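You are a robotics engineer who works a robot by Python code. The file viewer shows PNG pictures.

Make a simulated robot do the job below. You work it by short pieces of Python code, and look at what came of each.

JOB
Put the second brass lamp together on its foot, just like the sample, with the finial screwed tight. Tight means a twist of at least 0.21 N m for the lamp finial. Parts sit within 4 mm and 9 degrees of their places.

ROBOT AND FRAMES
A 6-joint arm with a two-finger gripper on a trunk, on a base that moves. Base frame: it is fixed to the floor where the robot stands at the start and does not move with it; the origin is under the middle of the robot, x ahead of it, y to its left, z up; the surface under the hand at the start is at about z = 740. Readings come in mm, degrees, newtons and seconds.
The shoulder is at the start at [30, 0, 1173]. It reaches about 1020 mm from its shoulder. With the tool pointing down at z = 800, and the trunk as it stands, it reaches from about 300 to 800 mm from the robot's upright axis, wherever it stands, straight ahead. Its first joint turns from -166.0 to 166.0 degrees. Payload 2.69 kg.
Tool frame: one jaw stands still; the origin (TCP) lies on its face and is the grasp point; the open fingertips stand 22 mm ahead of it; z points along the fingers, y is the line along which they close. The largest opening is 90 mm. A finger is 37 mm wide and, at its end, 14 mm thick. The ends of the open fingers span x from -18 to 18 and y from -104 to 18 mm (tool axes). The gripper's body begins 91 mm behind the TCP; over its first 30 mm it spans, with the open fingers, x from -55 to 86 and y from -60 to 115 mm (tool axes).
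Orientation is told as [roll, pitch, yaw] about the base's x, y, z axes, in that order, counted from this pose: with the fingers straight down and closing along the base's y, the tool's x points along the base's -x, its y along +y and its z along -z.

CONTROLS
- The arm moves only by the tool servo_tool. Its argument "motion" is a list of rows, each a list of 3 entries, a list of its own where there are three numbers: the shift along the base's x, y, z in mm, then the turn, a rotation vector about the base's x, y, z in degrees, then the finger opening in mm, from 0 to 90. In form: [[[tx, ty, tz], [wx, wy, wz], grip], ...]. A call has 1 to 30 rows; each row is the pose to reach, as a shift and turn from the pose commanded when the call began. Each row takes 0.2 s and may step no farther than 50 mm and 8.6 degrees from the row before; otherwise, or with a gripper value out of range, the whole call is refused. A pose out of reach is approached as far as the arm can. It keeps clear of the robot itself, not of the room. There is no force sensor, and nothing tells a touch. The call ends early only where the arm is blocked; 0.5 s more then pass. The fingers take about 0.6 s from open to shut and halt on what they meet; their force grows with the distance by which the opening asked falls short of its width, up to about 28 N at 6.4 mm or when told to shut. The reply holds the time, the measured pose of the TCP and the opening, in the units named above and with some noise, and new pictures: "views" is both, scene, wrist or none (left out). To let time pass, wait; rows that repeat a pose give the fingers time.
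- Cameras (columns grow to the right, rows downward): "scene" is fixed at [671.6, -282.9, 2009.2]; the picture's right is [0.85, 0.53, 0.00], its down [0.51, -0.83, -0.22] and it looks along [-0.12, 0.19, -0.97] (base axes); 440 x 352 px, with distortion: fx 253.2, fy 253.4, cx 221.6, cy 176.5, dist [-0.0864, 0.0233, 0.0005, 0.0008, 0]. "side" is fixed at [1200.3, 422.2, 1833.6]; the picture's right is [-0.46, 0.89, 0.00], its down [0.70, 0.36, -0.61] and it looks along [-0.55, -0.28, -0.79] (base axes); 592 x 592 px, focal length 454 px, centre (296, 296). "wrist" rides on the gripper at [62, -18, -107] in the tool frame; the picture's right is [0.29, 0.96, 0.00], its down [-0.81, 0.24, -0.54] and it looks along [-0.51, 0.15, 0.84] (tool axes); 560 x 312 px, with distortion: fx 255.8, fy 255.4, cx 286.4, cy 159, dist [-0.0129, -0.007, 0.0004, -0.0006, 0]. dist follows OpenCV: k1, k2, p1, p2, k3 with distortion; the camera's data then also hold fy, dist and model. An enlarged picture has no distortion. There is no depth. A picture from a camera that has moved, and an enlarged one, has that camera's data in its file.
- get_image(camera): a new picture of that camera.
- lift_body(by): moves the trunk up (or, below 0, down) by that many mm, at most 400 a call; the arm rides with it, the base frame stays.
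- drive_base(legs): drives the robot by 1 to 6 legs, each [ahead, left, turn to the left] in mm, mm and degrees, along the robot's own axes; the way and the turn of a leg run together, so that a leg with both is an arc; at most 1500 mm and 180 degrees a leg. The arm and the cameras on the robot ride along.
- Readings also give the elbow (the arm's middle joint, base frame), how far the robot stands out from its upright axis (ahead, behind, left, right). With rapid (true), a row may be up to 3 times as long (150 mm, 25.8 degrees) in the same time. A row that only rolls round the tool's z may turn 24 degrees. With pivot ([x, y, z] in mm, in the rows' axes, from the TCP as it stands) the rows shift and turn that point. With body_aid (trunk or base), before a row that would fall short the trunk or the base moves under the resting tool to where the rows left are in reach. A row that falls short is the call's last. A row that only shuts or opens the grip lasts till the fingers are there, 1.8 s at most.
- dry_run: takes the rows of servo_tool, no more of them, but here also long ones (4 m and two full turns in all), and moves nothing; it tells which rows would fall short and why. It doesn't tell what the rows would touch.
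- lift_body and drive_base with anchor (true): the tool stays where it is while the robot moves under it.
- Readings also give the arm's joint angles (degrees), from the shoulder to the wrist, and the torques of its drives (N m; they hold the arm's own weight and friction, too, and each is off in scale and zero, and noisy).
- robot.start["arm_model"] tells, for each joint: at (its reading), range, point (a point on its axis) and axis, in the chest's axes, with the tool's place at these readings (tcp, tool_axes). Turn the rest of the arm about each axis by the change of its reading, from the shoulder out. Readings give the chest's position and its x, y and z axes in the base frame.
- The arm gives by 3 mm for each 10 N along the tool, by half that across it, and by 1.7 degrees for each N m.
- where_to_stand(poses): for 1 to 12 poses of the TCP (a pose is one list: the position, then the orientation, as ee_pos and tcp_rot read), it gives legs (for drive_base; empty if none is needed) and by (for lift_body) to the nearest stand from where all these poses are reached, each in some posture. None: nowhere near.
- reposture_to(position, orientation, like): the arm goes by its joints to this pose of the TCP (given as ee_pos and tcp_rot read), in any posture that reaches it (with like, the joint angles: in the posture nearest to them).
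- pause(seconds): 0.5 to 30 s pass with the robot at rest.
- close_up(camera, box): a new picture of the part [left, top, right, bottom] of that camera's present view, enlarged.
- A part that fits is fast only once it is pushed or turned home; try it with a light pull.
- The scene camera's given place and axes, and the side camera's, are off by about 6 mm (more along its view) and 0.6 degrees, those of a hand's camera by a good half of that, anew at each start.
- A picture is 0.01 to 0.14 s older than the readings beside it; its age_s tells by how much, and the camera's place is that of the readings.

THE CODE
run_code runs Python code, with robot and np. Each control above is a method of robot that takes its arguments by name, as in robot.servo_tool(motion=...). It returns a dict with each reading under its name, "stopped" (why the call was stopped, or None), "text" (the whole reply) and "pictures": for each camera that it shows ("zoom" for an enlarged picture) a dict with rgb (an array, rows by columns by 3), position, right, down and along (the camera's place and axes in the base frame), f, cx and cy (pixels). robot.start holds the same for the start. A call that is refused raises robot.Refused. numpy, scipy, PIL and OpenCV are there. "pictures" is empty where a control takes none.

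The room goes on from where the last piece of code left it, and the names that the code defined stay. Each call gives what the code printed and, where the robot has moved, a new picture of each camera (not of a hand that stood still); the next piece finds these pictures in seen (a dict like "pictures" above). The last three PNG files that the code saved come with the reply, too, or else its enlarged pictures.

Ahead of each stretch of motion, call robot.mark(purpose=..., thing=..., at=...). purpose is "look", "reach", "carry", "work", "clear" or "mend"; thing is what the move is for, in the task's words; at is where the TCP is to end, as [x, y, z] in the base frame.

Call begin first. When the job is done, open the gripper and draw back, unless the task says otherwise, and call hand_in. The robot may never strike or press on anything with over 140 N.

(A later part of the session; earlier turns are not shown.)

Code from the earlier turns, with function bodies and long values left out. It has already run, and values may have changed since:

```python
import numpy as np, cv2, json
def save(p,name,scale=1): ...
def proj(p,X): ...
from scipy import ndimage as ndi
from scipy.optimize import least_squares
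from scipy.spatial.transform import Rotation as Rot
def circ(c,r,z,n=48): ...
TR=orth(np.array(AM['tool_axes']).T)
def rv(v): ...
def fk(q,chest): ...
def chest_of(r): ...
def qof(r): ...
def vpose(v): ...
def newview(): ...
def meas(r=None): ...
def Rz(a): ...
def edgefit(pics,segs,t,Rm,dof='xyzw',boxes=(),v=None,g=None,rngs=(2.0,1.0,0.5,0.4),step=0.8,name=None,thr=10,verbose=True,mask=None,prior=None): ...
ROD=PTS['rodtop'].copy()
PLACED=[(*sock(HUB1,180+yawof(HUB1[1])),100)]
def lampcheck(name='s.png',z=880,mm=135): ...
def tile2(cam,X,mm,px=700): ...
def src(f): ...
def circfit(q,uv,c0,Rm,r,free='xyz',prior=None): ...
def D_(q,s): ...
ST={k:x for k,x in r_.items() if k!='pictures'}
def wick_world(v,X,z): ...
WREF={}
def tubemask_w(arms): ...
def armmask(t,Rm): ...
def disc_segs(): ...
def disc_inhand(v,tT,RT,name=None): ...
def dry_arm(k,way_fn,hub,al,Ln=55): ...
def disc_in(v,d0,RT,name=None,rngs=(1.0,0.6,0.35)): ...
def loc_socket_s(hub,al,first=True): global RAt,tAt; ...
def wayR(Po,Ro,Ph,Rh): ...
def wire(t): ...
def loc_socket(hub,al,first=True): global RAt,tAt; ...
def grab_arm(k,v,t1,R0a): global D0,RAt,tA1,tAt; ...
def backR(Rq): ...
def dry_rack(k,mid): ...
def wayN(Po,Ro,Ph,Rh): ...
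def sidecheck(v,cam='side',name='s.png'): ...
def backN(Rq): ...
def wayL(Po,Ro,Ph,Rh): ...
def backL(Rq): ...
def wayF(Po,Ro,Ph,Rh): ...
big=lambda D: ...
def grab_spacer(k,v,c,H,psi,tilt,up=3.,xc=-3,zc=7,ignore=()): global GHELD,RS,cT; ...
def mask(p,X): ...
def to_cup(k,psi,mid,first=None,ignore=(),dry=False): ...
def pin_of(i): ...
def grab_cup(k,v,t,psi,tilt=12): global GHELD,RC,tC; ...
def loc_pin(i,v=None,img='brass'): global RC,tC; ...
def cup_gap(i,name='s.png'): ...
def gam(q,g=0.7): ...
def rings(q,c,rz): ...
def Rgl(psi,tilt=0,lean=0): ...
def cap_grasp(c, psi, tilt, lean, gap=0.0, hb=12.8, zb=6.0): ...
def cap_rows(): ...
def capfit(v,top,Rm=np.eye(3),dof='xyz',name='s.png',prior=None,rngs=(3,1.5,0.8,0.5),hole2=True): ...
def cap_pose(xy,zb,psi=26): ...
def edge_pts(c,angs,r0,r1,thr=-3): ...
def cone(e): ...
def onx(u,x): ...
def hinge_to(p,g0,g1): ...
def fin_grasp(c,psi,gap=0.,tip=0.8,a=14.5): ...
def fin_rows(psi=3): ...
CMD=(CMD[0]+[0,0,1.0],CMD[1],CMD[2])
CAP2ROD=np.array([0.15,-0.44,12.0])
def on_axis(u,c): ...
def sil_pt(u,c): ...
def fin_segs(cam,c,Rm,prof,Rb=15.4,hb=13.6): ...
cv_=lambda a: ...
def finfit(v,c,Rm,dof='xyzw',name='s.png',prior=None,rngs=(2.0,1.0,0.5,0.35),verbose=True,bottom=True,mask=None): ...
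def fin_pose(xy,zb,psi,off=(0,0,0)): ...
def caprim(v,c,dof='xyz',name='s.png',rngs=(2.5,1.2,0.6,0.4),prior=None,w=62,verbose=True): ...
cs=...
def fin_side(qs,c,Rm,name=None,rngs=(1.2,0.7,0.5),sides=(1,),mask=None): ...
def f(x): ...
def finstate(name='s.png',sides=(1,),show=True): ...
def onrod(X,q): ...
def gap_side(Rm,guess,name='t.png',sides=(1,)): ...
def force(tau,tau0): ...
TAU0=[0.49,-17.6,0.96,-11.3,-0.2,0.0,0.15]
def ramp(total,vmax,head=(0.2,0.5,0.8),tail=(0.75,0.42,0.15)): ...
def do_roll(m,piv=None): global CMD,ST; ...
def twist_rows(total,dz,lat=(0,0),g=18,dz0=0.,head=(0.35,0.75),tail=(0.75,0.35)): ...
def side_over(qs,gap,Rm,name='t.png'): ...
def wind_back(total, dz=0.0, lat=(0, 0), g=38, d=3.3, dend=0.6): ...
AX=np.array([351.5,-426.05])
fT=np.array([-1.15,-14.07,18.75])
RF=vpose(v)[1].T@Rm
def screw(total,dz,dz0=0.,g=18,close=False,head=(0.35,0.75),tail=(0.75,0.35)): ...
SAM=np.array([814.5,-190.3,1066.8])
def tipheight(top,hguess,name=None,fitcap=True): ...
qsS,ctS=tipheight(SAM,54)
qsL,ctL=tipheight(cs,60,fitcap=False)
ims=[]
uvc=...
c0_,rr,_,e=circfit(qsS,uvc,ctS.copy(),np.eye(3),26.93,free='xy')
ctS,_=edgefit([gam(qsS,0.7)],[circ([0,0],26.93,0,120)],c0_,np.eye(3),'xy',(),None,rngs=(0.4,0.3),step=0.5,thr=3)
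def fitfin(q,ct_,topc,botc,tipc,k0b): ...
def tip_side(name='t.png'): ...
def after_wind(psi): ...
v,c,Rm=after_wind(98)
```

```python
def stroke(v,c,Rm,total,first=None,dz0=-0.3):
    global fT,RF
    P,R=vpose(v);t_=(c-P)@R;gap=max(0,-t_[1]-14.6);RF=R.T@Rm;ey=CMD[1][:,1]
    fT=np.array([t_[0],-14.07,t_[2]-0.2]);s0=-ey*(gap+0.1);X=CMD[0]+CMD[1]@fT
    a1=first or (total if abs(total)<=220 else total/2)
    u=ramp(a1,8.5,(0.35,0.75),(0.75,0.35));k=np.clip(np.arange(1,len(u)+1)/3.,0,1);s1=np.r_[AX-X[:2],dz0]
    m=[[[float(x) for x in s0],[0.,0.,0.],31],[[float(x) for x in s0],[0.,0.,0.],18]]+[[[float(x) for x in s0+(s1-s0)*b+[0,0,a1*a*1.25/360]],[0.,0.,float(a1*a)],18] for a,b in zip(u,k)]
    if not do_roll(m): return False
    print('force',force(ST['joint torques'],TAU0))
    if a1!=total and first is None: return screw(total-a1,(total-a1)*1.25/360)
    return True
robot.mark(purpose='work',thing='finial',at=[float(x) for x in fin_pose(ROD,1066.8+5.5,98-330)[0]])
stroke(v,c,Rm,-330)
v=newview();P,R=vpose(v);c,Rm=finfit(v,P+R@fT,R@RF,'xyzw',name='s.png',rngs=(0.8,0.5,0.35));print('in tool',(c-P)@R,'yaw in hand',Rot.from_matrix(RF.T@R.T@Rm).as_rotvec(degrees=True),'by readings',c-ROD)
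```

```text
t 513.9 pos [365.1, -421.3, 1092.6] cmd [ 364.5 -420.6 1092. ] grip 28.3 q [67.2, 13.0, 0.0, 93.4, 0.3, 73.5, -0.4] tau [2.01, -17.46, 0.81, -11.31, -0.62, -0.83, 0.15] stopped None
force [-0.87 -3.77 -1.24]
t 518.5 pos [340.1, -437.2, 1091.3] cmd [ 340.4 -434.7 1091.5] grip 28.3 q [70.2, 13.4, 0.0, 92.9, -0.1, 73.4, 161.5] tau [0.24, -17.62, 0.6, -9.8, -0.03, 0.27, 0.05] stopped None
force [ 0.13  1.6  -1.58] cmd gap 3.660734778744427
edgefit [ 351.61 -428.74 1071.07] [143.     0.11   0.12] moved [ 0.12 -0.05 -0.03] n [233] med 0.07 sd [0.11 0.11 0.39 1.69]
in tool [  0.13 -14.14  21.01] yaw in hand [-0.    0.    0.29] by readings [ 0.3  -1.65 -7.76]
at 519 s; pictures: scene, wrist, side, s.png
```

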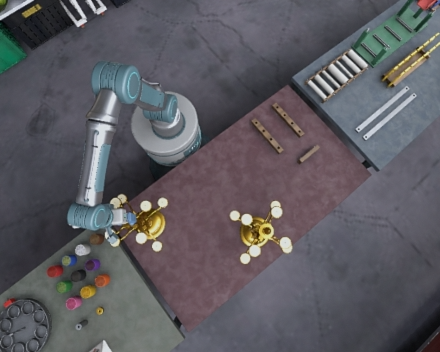

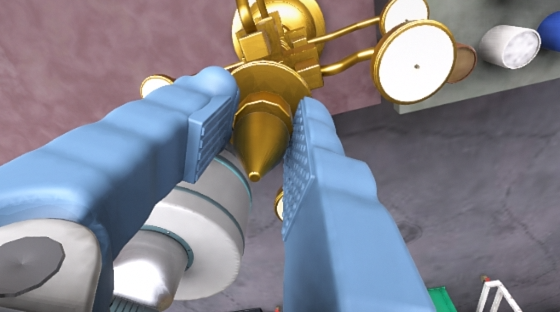

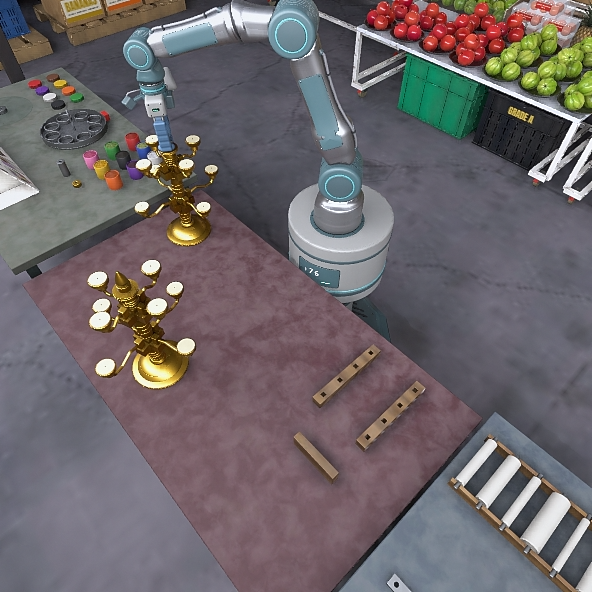

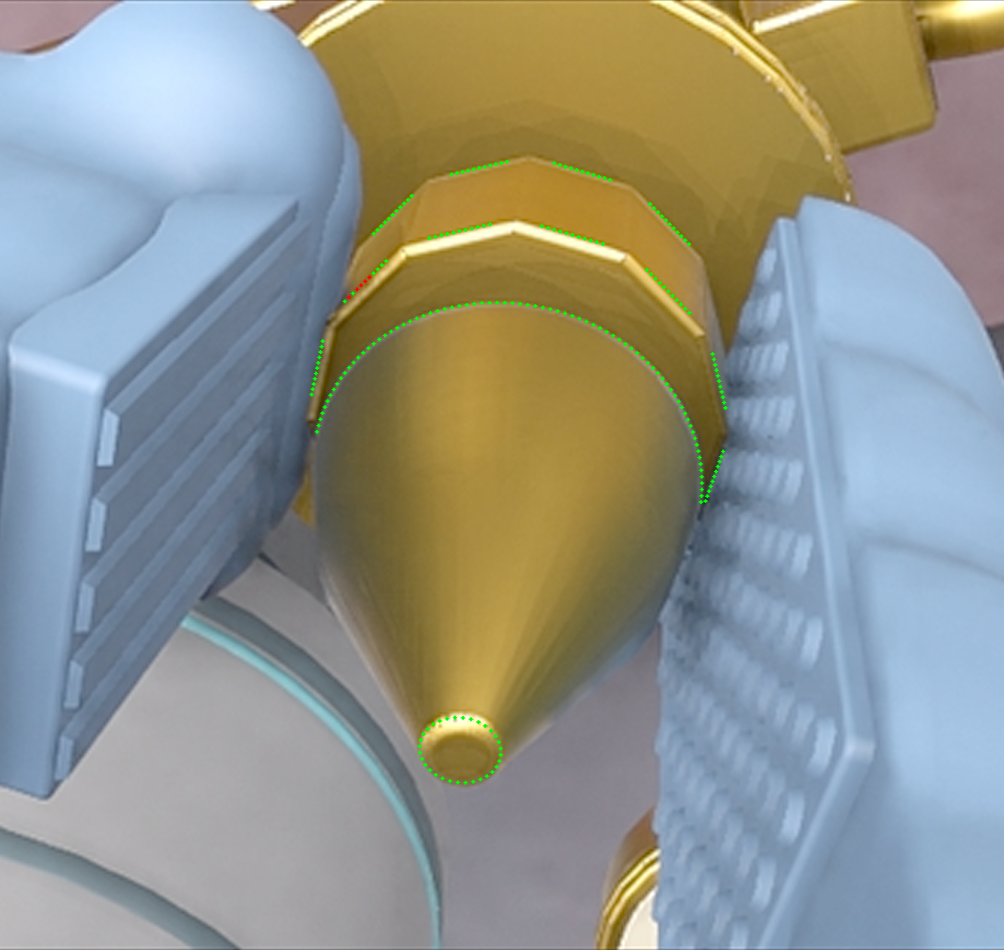

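```python
robot.mark(purpose='reach',thing='finial',at=[float(x) for x in fin_pose(ROD,1066.8+5.5,98)[0]])
wind_back(330,dz=0.2,d=3.6,g=39,dend=0.4)
v,c,Rm=after_wind(98);gap_side(Rm,5.5,name=None);None
```

```text
t 523.8 pos [367.3, -421.3, 1090.6] cmd [ 368.2 -420.4 1091.7] grip 38.5 q [66.6, 13.0, 0.0, 93.5, -0.1, 73.2, 4.5] tau [0.99, -17.67, 0.5, -10.51, -0.07, -0.06, 0.17] stopped None
t 528.6 pos [337.6, -428.6, 1091.6] cmd [ 337.2 -428.  1091.7] grip 38.5 q [70.2, 12.5, 0.0, 94.3, -0.1, 73.1, -168.4] tau [0.03, -16.88, 0.45, -10.71, -0.26, -0.18, 0.09] stopped None
edgefit [ 351.97 -427.83 1071.89] [113.39   0.     0.  ] moved [-0.3  -0.58  1.87] n [227] med 0.08 sd [0.07 0.15 0.4  1.73]
in tool [  0.55 -14.29  20.11] by readings [ 0.66 -0.74 -6.94] tip outline 59.40000000000147
edgefit [ 351.4  -427.5  1072.34] [113.39   0.     0.  ] moved [ 0.   -0.01  0.01] n [105] med 0.12 sd [0.09 0.08 0.08]
gap (np.float64(5.510593457841878), array([ 0.01, -0.01]))
at 529 s; pictures: scene, wrist, side, s.png, t.png
```

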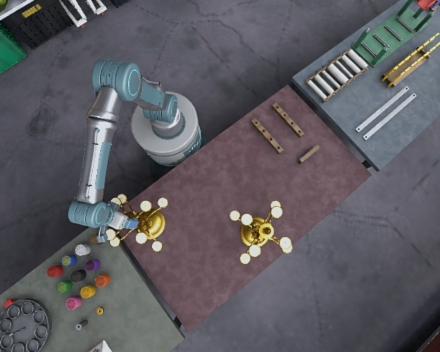

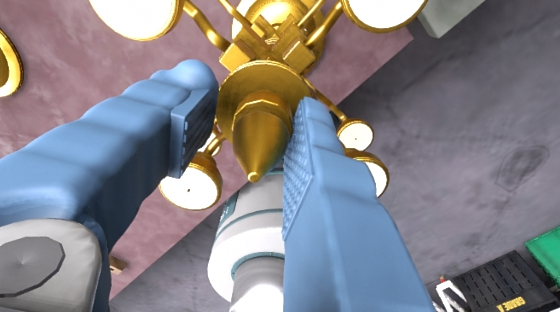

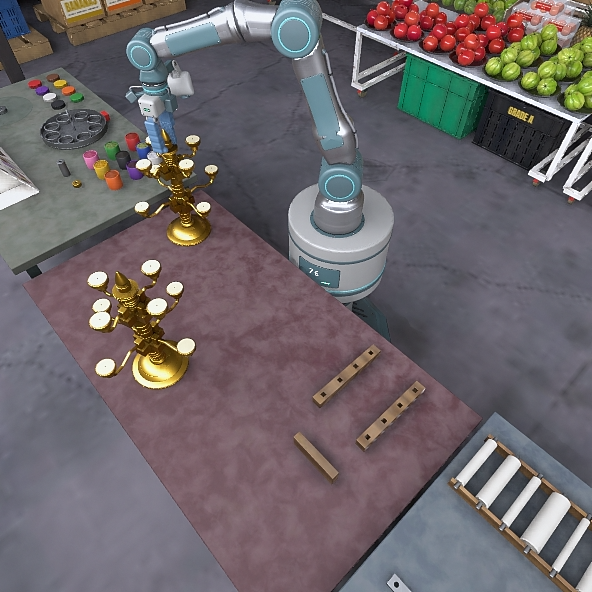

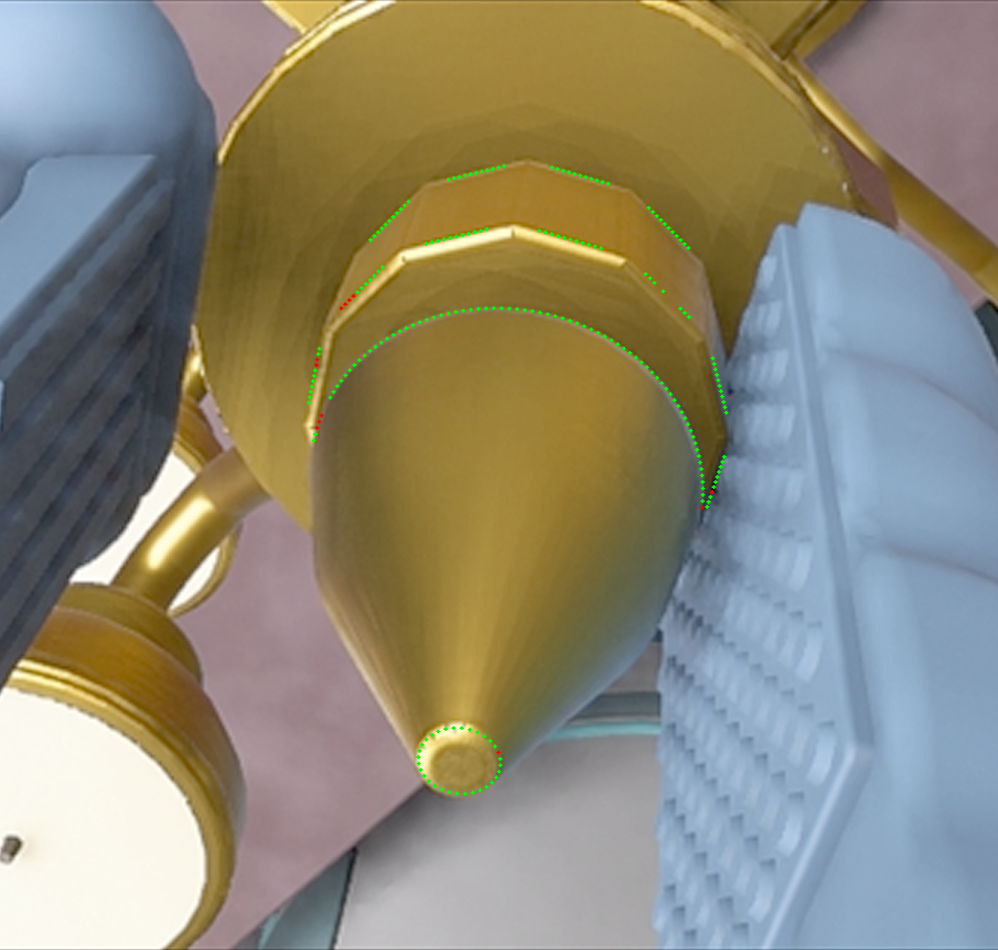

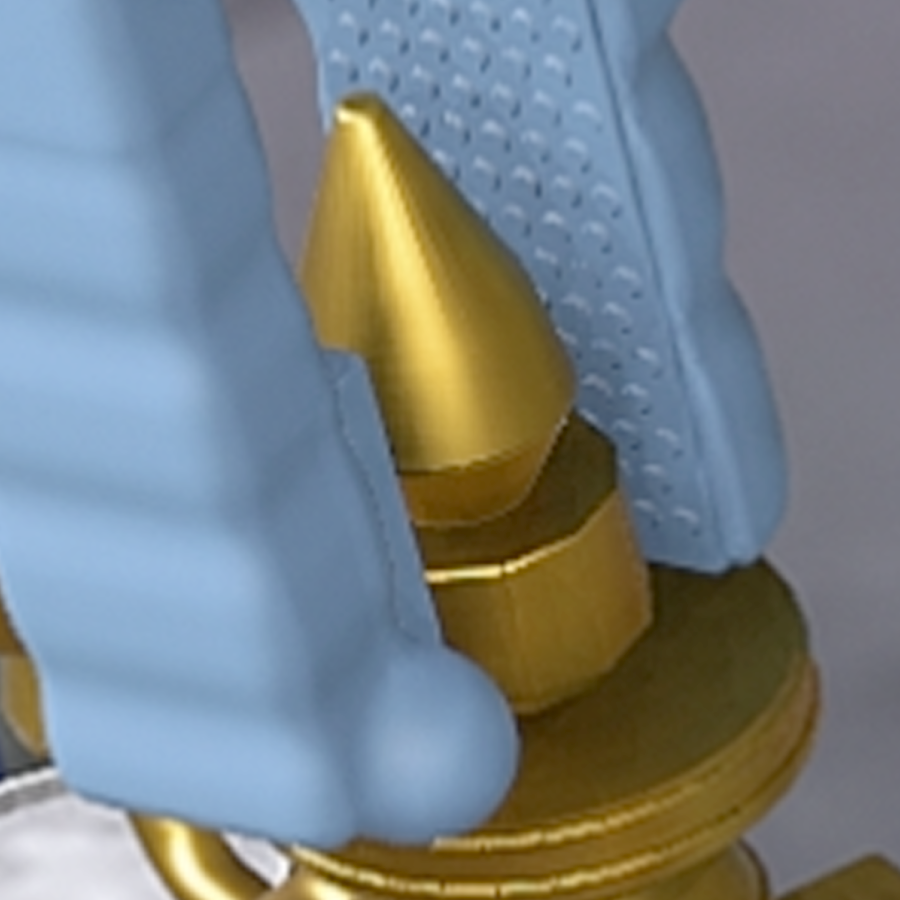

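```python
def inhand_fin(name='s.png'):
    v=newview();P,R=vpose(v);c,Rm=finfit(v,P+R@fT,R@RF,'xyzw',name=name,rngs=(0.8,0.5,0.35));print('in tool',(c-P)@R,'yaw in hand',Rot.from_matrix(RF.T@R.T@Rm).as_rotvec(degrees=True)[2],'by readings',c-ROD);return v,c,Rm
robot.mark(purpose='work',thing='finial',at=[float(x) for x in fin_pose(ROD,1066.8+4.4,98-330)[0]])
stroke(v,c,Rm,-330,first=-190,dz0=0.1)
if abs(ST['joint torques'][-1]-0.14)<0.17: screw(-140,-0.49)
v,c,Rm=inhand_fin()
```

```text
t 535.0 pos [366.4, -426.7, 1091.0] cmd [ 365.5 -427.1 1091.1] grip 28.4 q [67.3, 13.7, 0.0, 92.7, 0.1, 73.4, 24.6] tau [2.15, -18.33, 0.53, -11.5, -0.71, -0.06, 0.1] stopped None
force [-2.36 -1.11  0.93]
t 539.2 pos [339.4, -435.9, 1091.6] cmd [ 340.1 -434.3 1090.6] grip 28.4 q [70.1, 13.5, 0.0, 93.0, -0.1, 73.2, 161.5] tau [-0.12, -17.21, 0.5, -10.52, -0.12, 0.18, 0.15] stopped None
force [ 0.34  0.99 -1.17] cmd gap 3.882414145919256
edgefit [ 351.6  -427.41 1070.39] [143.63   0.12   0.16] moved [-0.29  0.49 -0.9 ] n [233] med 0.07 sd [0.11 0.12 0.42 1.62]
in tool [ -0.01 -14.15  20.81] yaw in hand 0.14494503301278228 by readings [ 0.29 -0.33 -8.44]
at 539 s; pictures: scene, wrist, side, s.png
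```

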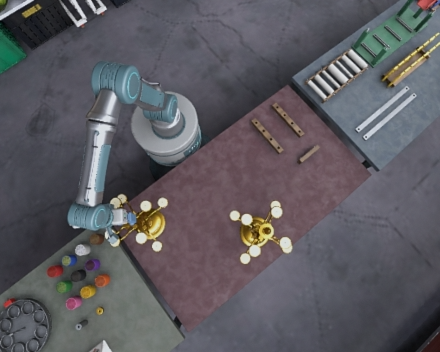

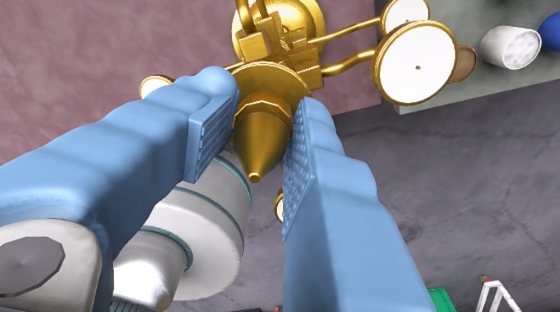

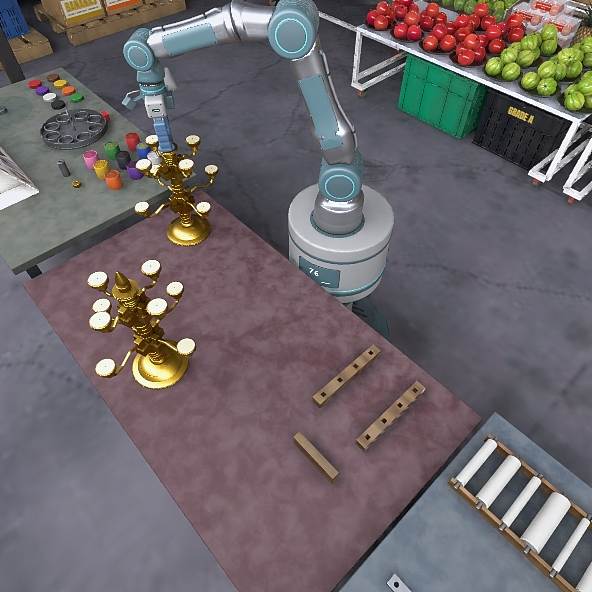

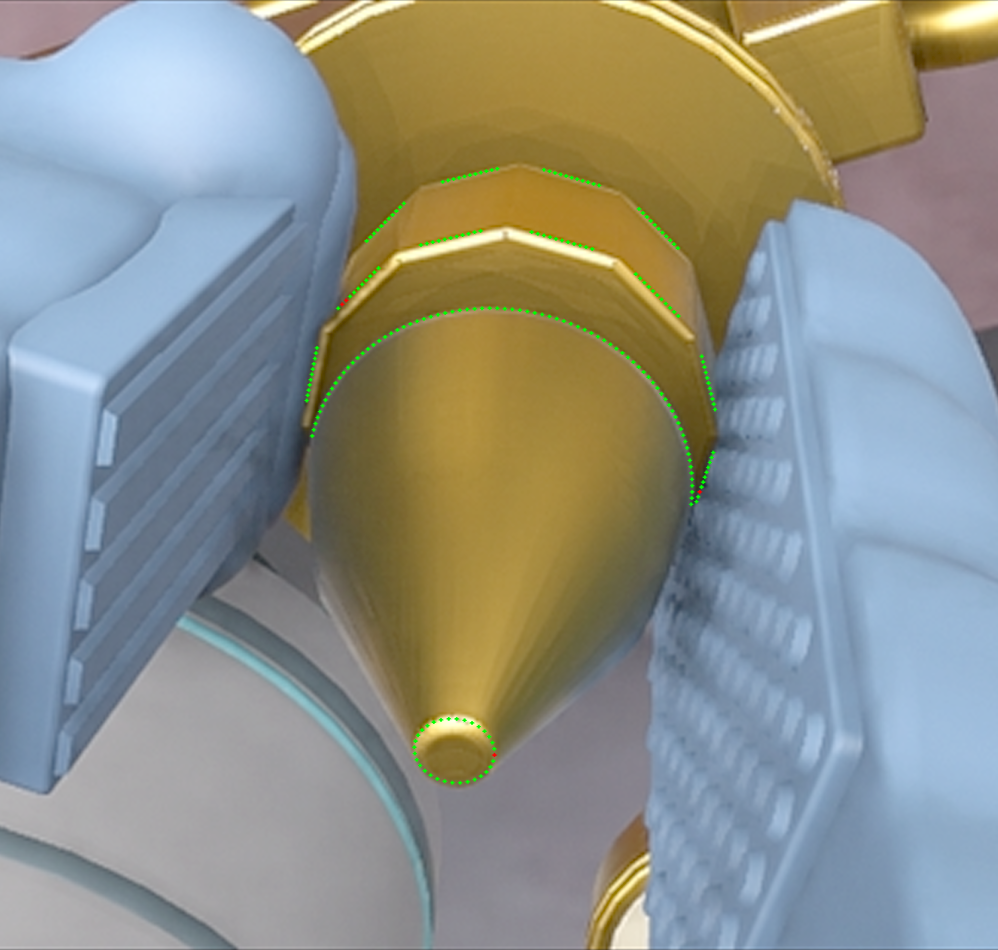

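```python
robot.mark(purpose='reach',thing='finial',at=[float(x) for x in fin_pose(ROD,1066.8+4.8,98)[0]])
wind_back(330,dz=0.5,d=3.6,g=39,dend=0.6)
v,c,Rm=after_wind(98);gap_side(Rm,4.4,name=None)
T7=[ST['joint torques'][-1]]
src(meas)
```

```text
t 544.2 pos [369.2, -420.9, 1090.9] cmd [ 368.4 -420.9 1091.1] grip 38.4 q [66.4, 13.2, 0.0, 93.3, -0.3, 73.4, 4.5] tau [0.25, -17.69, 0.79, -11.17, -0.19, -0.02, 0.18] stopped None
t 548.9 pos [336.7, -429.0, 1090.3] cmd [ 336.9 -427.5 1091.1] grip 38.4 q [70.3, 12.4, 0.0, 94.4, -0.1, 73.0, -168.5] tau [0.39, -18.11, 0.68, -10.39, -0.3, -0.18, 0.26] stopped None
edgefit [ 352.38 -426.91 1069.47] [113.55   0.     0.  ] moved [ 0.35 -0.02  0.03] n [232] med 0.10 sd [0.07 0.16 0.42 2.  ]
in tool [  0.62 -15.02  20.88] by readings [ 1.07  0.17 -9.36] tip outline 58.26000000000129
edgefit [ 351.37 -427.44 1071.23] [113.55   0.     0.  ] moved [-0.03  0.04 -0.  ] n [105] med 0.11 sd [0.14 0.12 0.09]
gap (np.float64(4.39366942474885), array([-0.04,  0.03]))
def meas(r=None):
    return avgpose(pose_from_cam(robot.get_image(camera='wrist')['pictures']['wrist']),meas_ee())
at 549 s; pictures: scene, wrist, side, s.png, t.png
```

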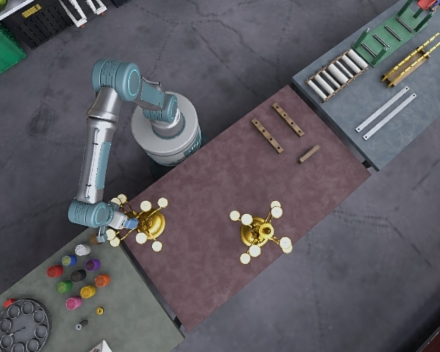

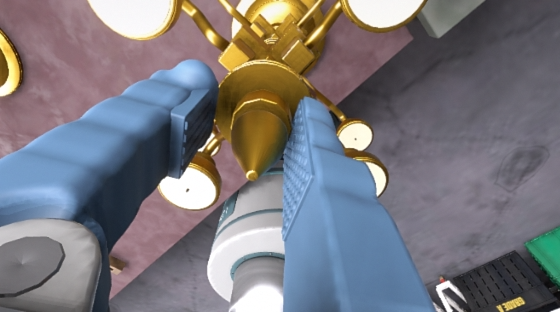

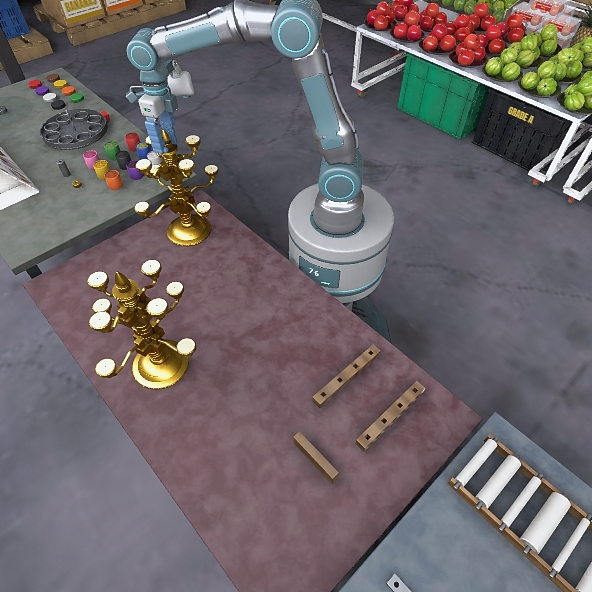

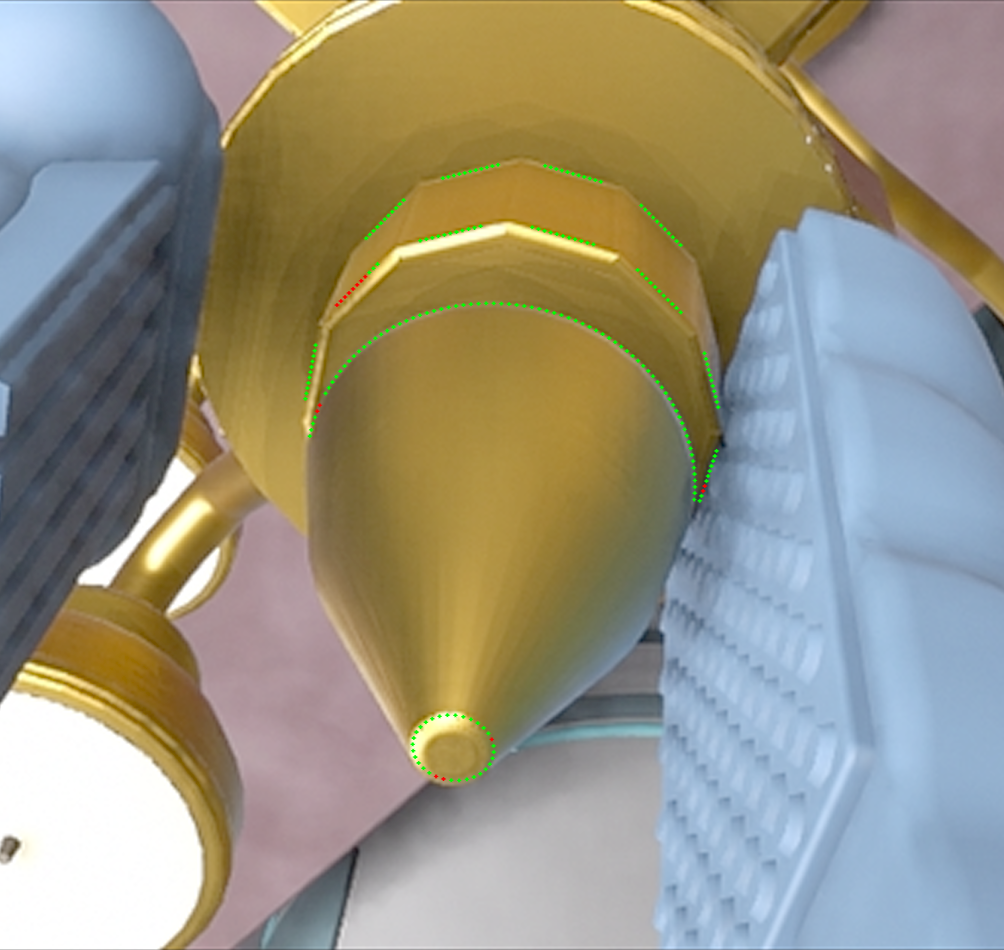

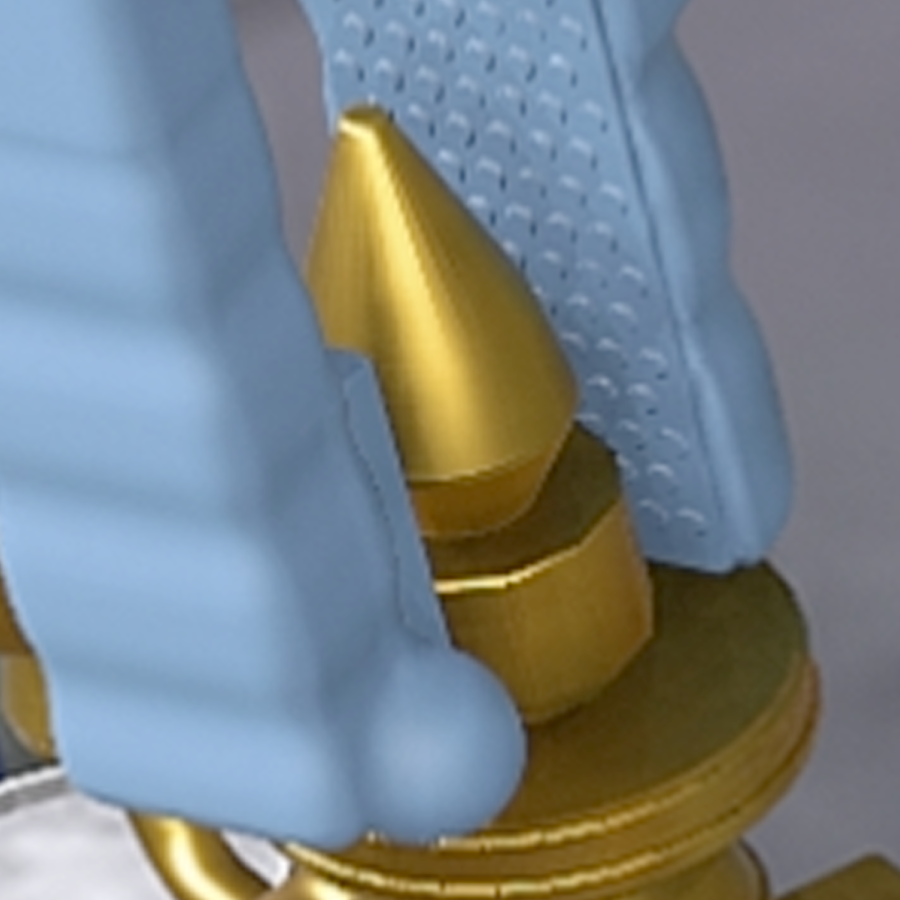

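```python
robot.mark(purpose='work',thing='finial',at=[float(x) for x in fin_pose(ROD,1066.8+3.5,98-270)[0]])
stroke(v,c,Rm,-330,first=-115,dz0=0.2);TURN=115
while ST['joint torques'][-1]<0.29 and TURN<=305:
    if not screw(-25,-0.087,head=(0.65,),tail=(0.65,)): break
    TURN+=25
print('turned',TURN)
v,c,Rm=inhand_fin()
```

```text
t 553.5 pos [355.6, -413.3, 1090.3] cmd [ 356.2 -412.8 1090.9] grip 28.2 q [67.6, 11.7, 0.0, 95.4, 0.1, 73.1, -50.8] tau [0.56, -17.12, 0.51, -11.54, -0.04, -0.99, 0.01] stopped None
force [ 1.86 -3.43 -1.56]
t 554.6 pos [361.1, -416.2, 1091.1] cmd [ 361.4 -416.  1090.8] grip 28.2 q [67.3, 12.5, 0.0, 94.4, 0.3, 73.4, -26.0] tau [1.95, -16.95, 0.76, -11.28, -0.31, -1.04, 0.46] stopped None
force [ 0.32 -4.22 -2.13] cmd gap 3.3311636063913284
turned 140
edgefit [ 351.62 -426.71 1070.71] [-23.5    0.03   0.24] moved [-0.08 -0.   -0.48] n [231] med 0.09 sd [0.11 0.1  0.32 2.19]
in tool [  0.68 -14.13  21.16] yaw in hand 2.6925570049738146 by readings [ 0.3   0.38 -8.12]
at 555 s; pictures: scene, wrist, side, s.png
```

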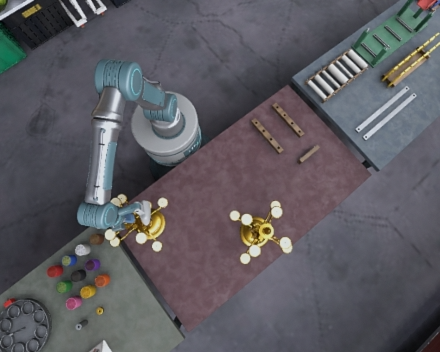

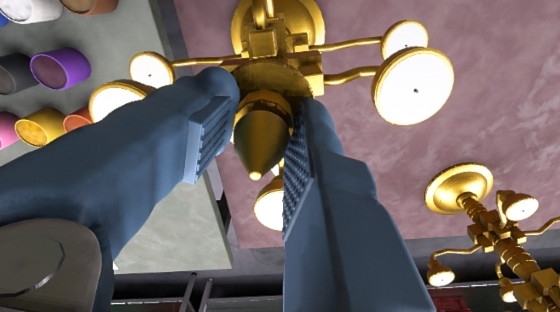

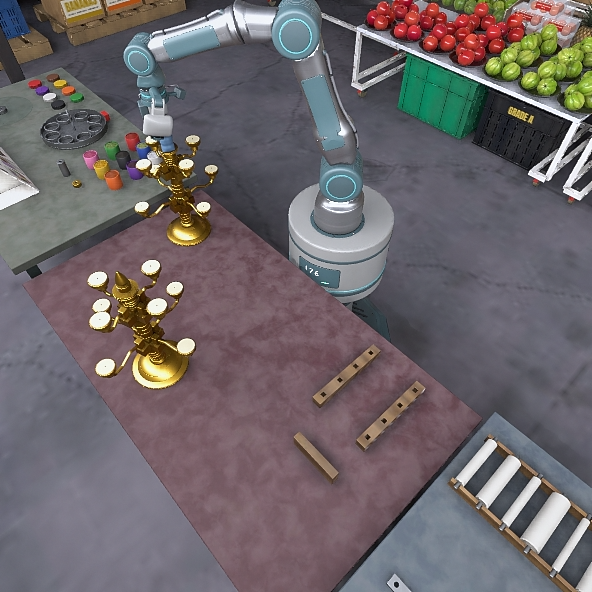

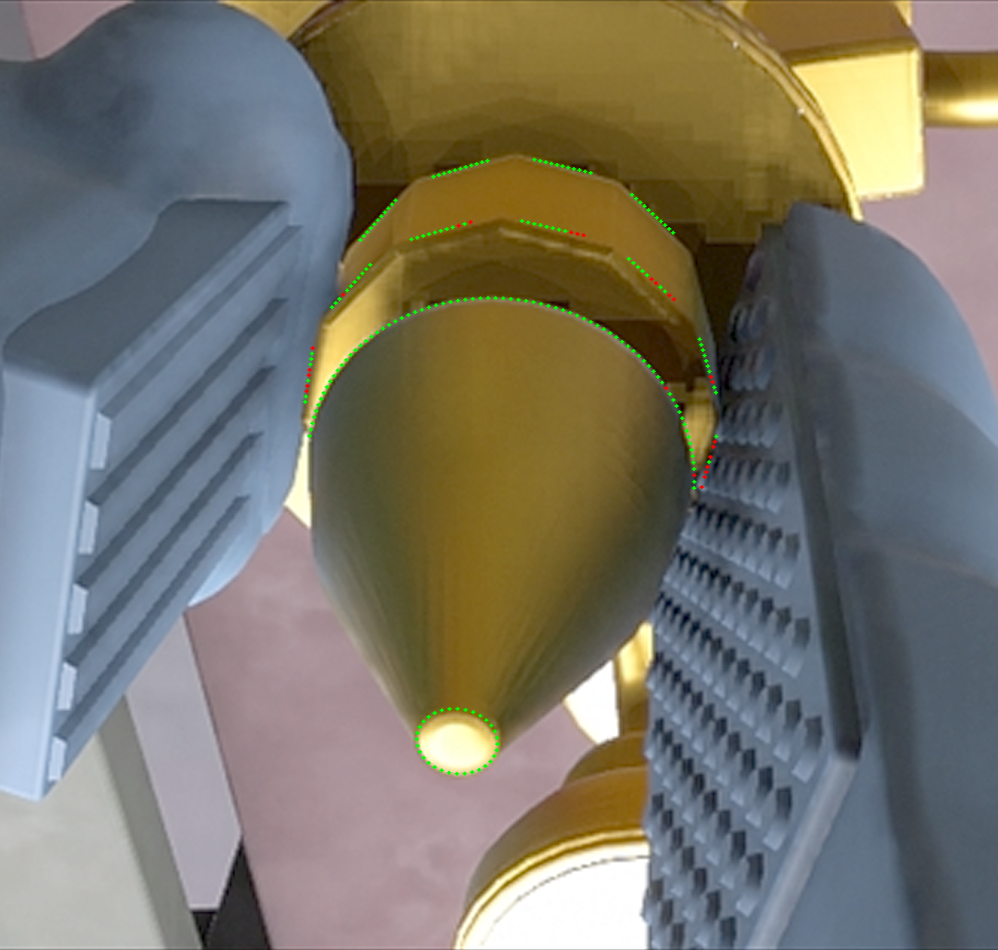

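```python
def tau_avg(n=6):
    global ST
    T_=[]
    for _ in range(n):
        r_=robot.pause(seconds=0.5);T_.append(r_['joint torques'])
    T_=np.array(T_);print('tau7',T_[:,-1],'mean',T_[:,-1].mean().round(3),'force',force(T_.mean(0),TAU0));return T_
Tt=tau_avg(6)
v,c,Rm=inhand_fin()
```

```text
tau7 [0.4  0.37 0.4  0.27 0.31 0.35] mean 0.35 force [-0.11 -4.67 -2.32]
edgefit [ 350.93 -426.56 1070.3 ] [-23.46   0.01   0.27] moved [-0.05 -0.01 -0.51] n [231] med 0.10 sd [0.11 0.1  0.34 2.32]
in tool [  0.65 -14.11  21.19] yaw in hand 2.897650431188539 by readings [-0.39  0.52 -8.53]
at 558 s; pictures: scene, wrist, side, s.png
```

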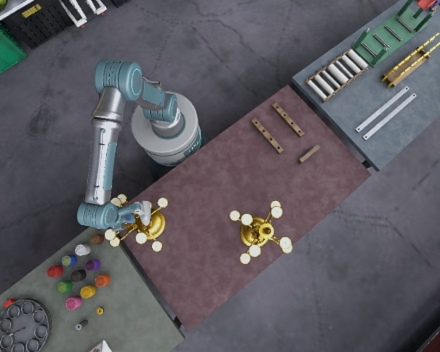

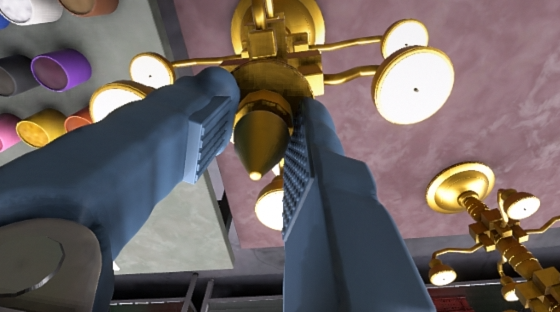

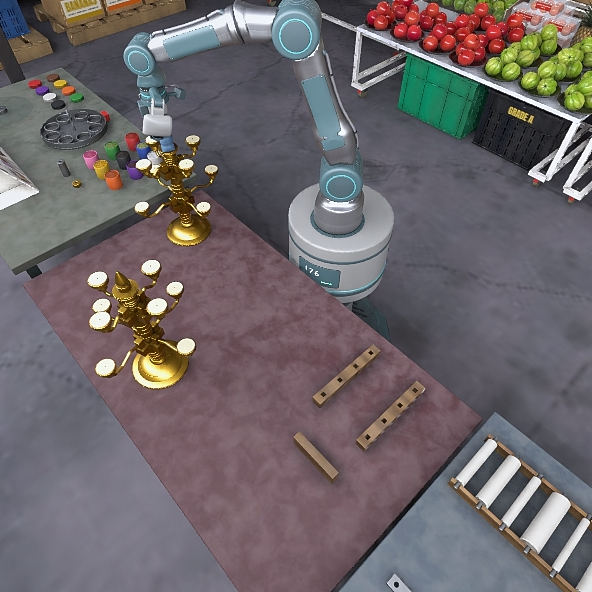

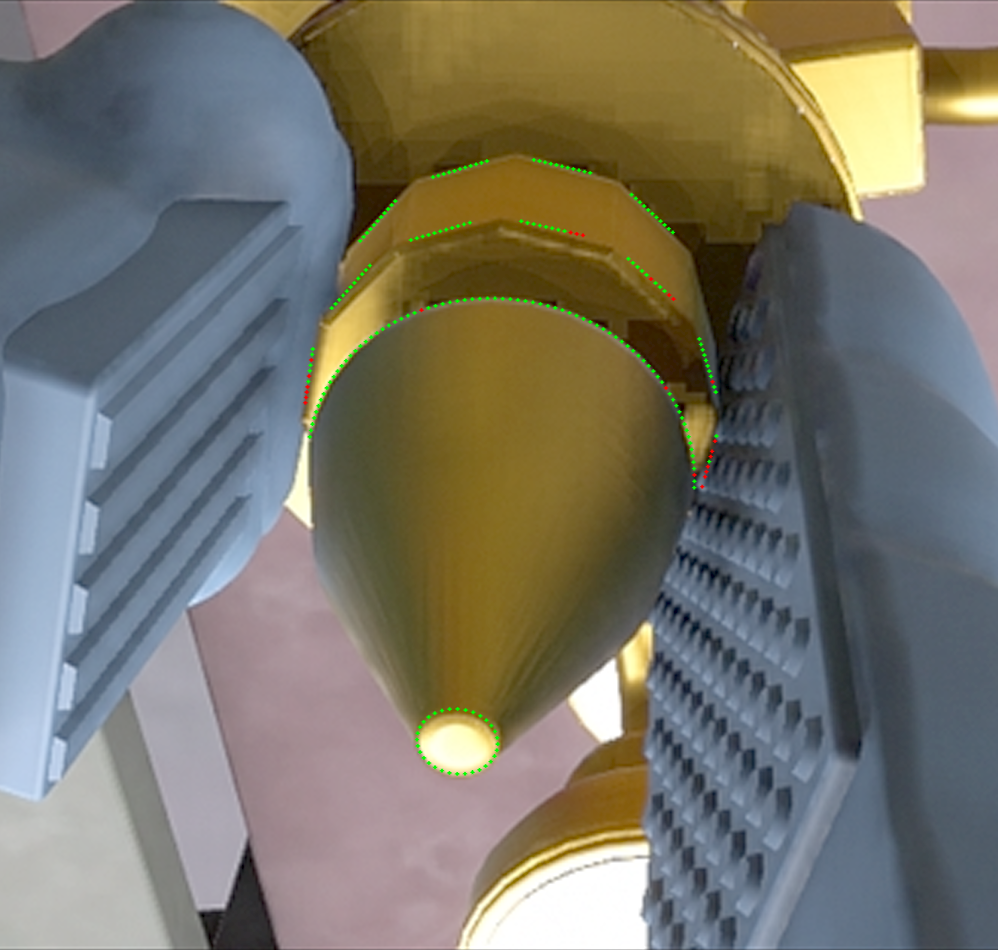

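```python
robot.mark(purpose='work',thing='finial',at=[float(x) for x in fin_pose(ROD,1066.8+3.9,98-151)[0]])
X=CMD[0]+CMD[1]@fT
do_roll([[[0.,0.35*k,0.],[0.,0.,-a],18] for a,k in ((3.,0.5),(7.5,1),(11.,1))]);TURN+=11
Tt=tau_avg(5)
v,c,Rm=inhand_fin()
```

```text
t 558.6 pos [362.8, -419.4, 1091.4] cmd [ 363.1 -417.7 1090.8] grip 28.8 q [67.3, 12.8, 0.0, 93.9, 0.4, 73.7, -15.2] tau [1.52, -19.03, 0.7, -12.78, -0.53, -1.5, 0.47] stopped None
Traceback (most recent call last):
  File "code263", line 4, in <module>
    Tt=tau_avg(5)
  File "code262", line 6, in tau_avg
    T_=np.array(T_);print('tau7',T_[:,-1],'mean',T_[:,-1].mean().round(3),'force',force(T_.mean(0),TAU0));return T_
                                                                                  ~~~~~^^^^^^^^^^^^^^^^^
  File "code246", line 3, in force
    out=fk(q_,ch);P0_=np.array(out[0])
ValueError: matmul: Input operand 1 has a mismatch in its core dimension 0, with gufunc signature (n?,k),(k,m?)->(n?,m?) (size 6 is different from 3)
at 561 s; pictures: scene, wrist, side
```

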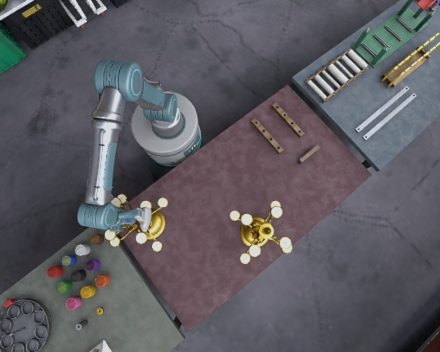

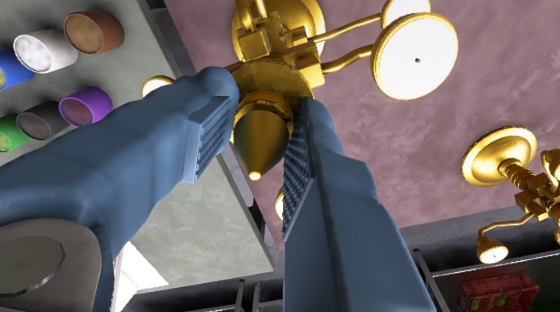

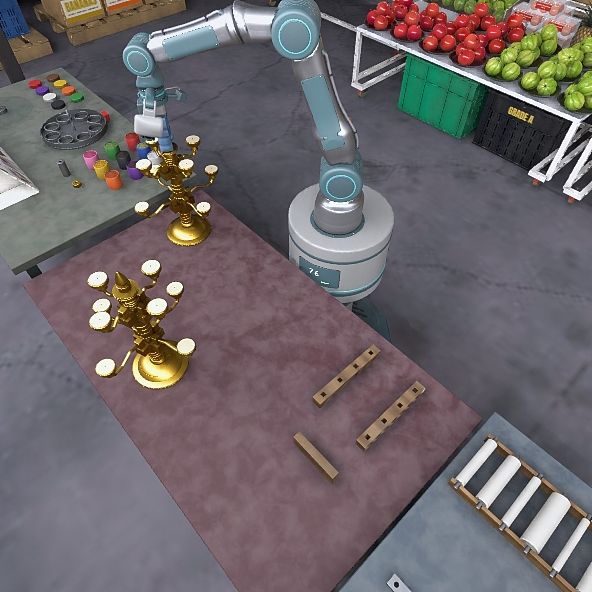

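```python
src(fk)
import dis
print([ (i.opname,i.argval) for i in dis.get_instructions(fk)][-60:])
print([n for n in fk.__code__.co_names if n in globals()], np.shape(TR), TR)
```

```text
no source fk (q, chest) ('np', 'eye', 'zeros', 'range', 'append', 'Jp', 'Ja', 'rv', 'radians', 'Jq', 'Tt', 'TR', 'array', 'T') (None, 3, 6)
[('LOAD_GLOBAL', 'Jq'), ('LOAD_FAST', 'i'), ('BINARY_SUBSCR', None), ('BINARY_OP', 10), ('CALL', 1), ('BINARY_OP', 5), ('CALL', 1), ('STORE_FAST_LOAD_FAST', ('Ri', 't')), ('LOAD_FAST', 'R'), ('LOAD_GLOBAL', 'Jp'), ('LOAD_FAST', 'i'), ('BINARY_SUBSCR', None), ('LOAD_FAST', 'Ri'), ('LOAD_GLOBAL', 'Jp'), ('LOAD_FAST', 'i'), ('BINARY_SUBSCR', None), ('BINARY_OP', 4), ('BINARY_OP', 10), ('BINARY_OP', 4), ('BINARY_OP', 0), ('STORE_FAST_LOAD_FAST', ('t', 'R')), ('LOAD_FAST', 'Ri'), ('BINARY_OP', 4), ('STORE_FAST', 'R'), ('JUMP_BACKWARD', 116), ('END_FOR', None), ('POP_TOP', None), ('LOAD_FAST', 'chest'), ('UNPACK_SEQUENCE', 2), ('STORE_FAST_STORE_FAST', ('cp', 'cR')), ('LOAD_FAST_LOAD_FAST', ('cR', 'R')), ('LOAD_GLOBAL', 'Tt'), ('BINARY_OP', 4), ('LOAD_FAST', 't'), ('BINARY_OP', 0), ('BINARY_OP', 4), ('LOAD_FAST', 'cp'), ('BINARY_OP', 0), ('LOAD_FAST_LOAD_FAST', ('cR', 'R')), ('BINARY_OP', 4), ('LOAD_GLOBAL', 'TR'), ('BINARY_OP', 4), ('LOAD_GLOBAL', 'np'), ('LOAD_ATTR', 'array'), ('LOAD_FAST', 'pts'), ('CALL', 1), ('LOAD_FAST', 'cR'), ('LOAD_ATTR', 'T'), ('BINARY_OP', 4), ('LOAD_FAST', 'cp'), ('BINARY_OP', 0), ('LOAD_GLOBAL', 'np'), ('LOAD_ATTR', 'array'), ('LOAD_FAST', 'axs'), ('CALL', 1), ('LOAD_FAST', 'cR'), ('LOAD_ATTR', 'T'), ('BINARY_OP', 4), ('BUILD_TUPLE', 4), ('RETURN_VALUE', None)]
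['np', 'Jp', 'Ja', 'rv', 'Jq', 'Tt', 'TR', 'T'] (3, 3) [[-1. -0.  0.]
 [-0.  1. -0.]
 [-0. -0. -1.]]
at 561 s; pictures: none, as the robot has not moved
```

```python
Tt=np.array(robot.start['arm_model']['tcp'],float)
print(fk(qof(ST),chest_of(ST))[0],ST['ee_pos'])
tq=tau_avg(6)
F=force(tq.mean(0),TAU0);r_=CMD[1]@fT/1000;print('twist',tq[:,-1].mean()-0.155+np.cross(r_,F)[2],'lateral part',np.cross(r_,F)[2])
v,c,Rm=inhand_fin()
```

```text
[ 360.31 -416.39 1093.72] [362.8, -419.4, 1091.4]
tau7 [0.33 0.29 0.32 0.36 0.28 0.28] mean 0.31 force [-0.62 -3.41 -1.67]
twist 0.1896476602379953 lateral part 0.03464766023799532
edgefit [ 351.55 -427.63 1070.96] [-32.45   0.11   0.19] moved [-0.26 -0.03 -0.24] n [229] med 0.09 sd [0.09 0.11 0.31 1.95]
in tool [  0.75 -14.29  20.91] yaw in hand 4.7799108028081 by readings [ 0.24 -0.55 -7.87]
at 564 s; pictures: scene, wrist, side, s.png
```

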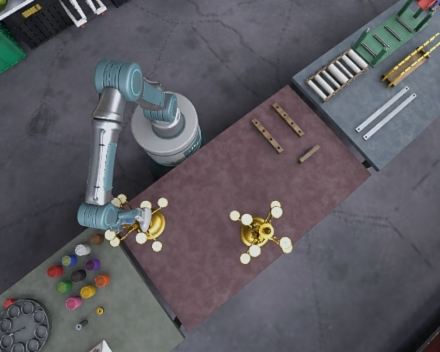

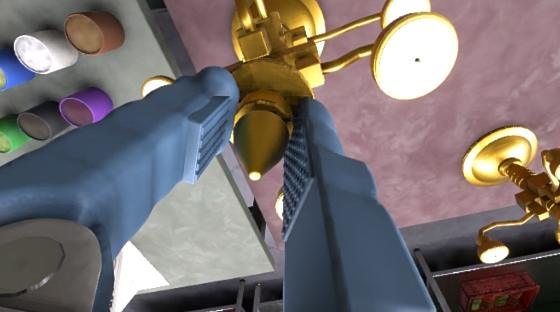

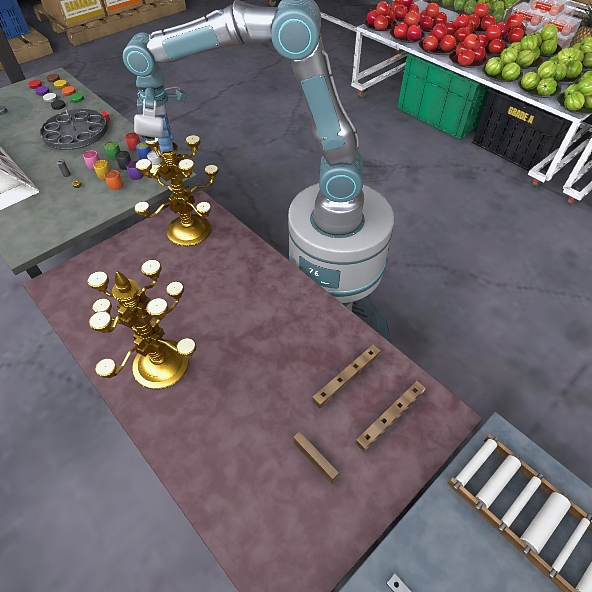

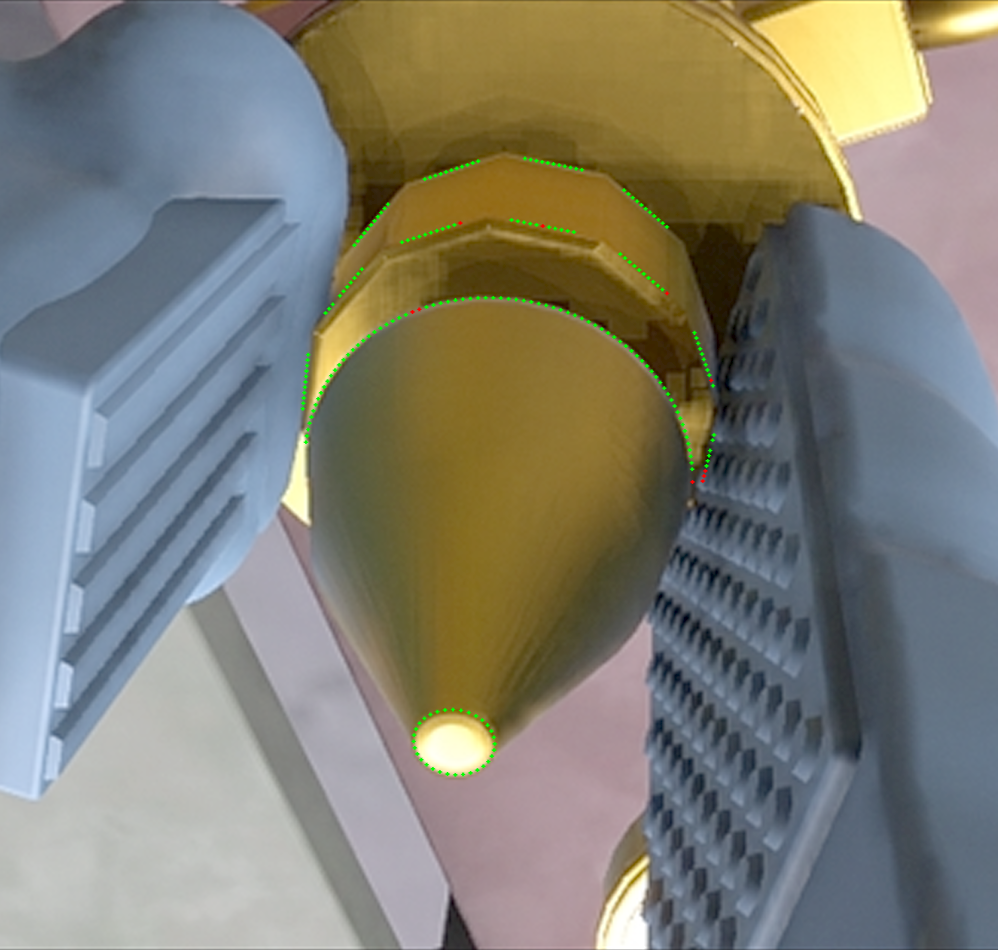

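```python
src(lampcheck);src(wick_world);print(WREF)
ims=[]
for i in (0,2,3,5,6):
    tp=pin_of(i);q_=tile2('side',tp+[0,0,25],34,360);Rm_=PLACED[i][1]@rv([0,np.radians(1.7),0])
    ims.append(D_(q_,[circ([0,0],20,31,48)@Rm_.T+tp,circ([0,0],12,0,48)@Rm_.T+tp])[:360,:360])
save(np.hstack(ims),'s.png')
```

```text
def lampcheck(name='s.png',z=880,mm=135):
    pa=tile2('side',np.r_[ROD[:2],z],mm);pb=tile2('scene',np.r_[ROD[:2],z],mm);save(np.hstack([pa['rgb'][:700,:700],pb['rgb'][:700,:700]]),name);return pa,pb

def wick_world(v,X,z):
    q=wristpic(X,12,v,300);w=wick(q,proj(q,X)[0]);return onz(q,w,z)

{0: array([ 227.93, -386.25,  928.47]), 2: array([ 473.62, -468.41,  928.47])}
at 564 s; pictures: s.png
```

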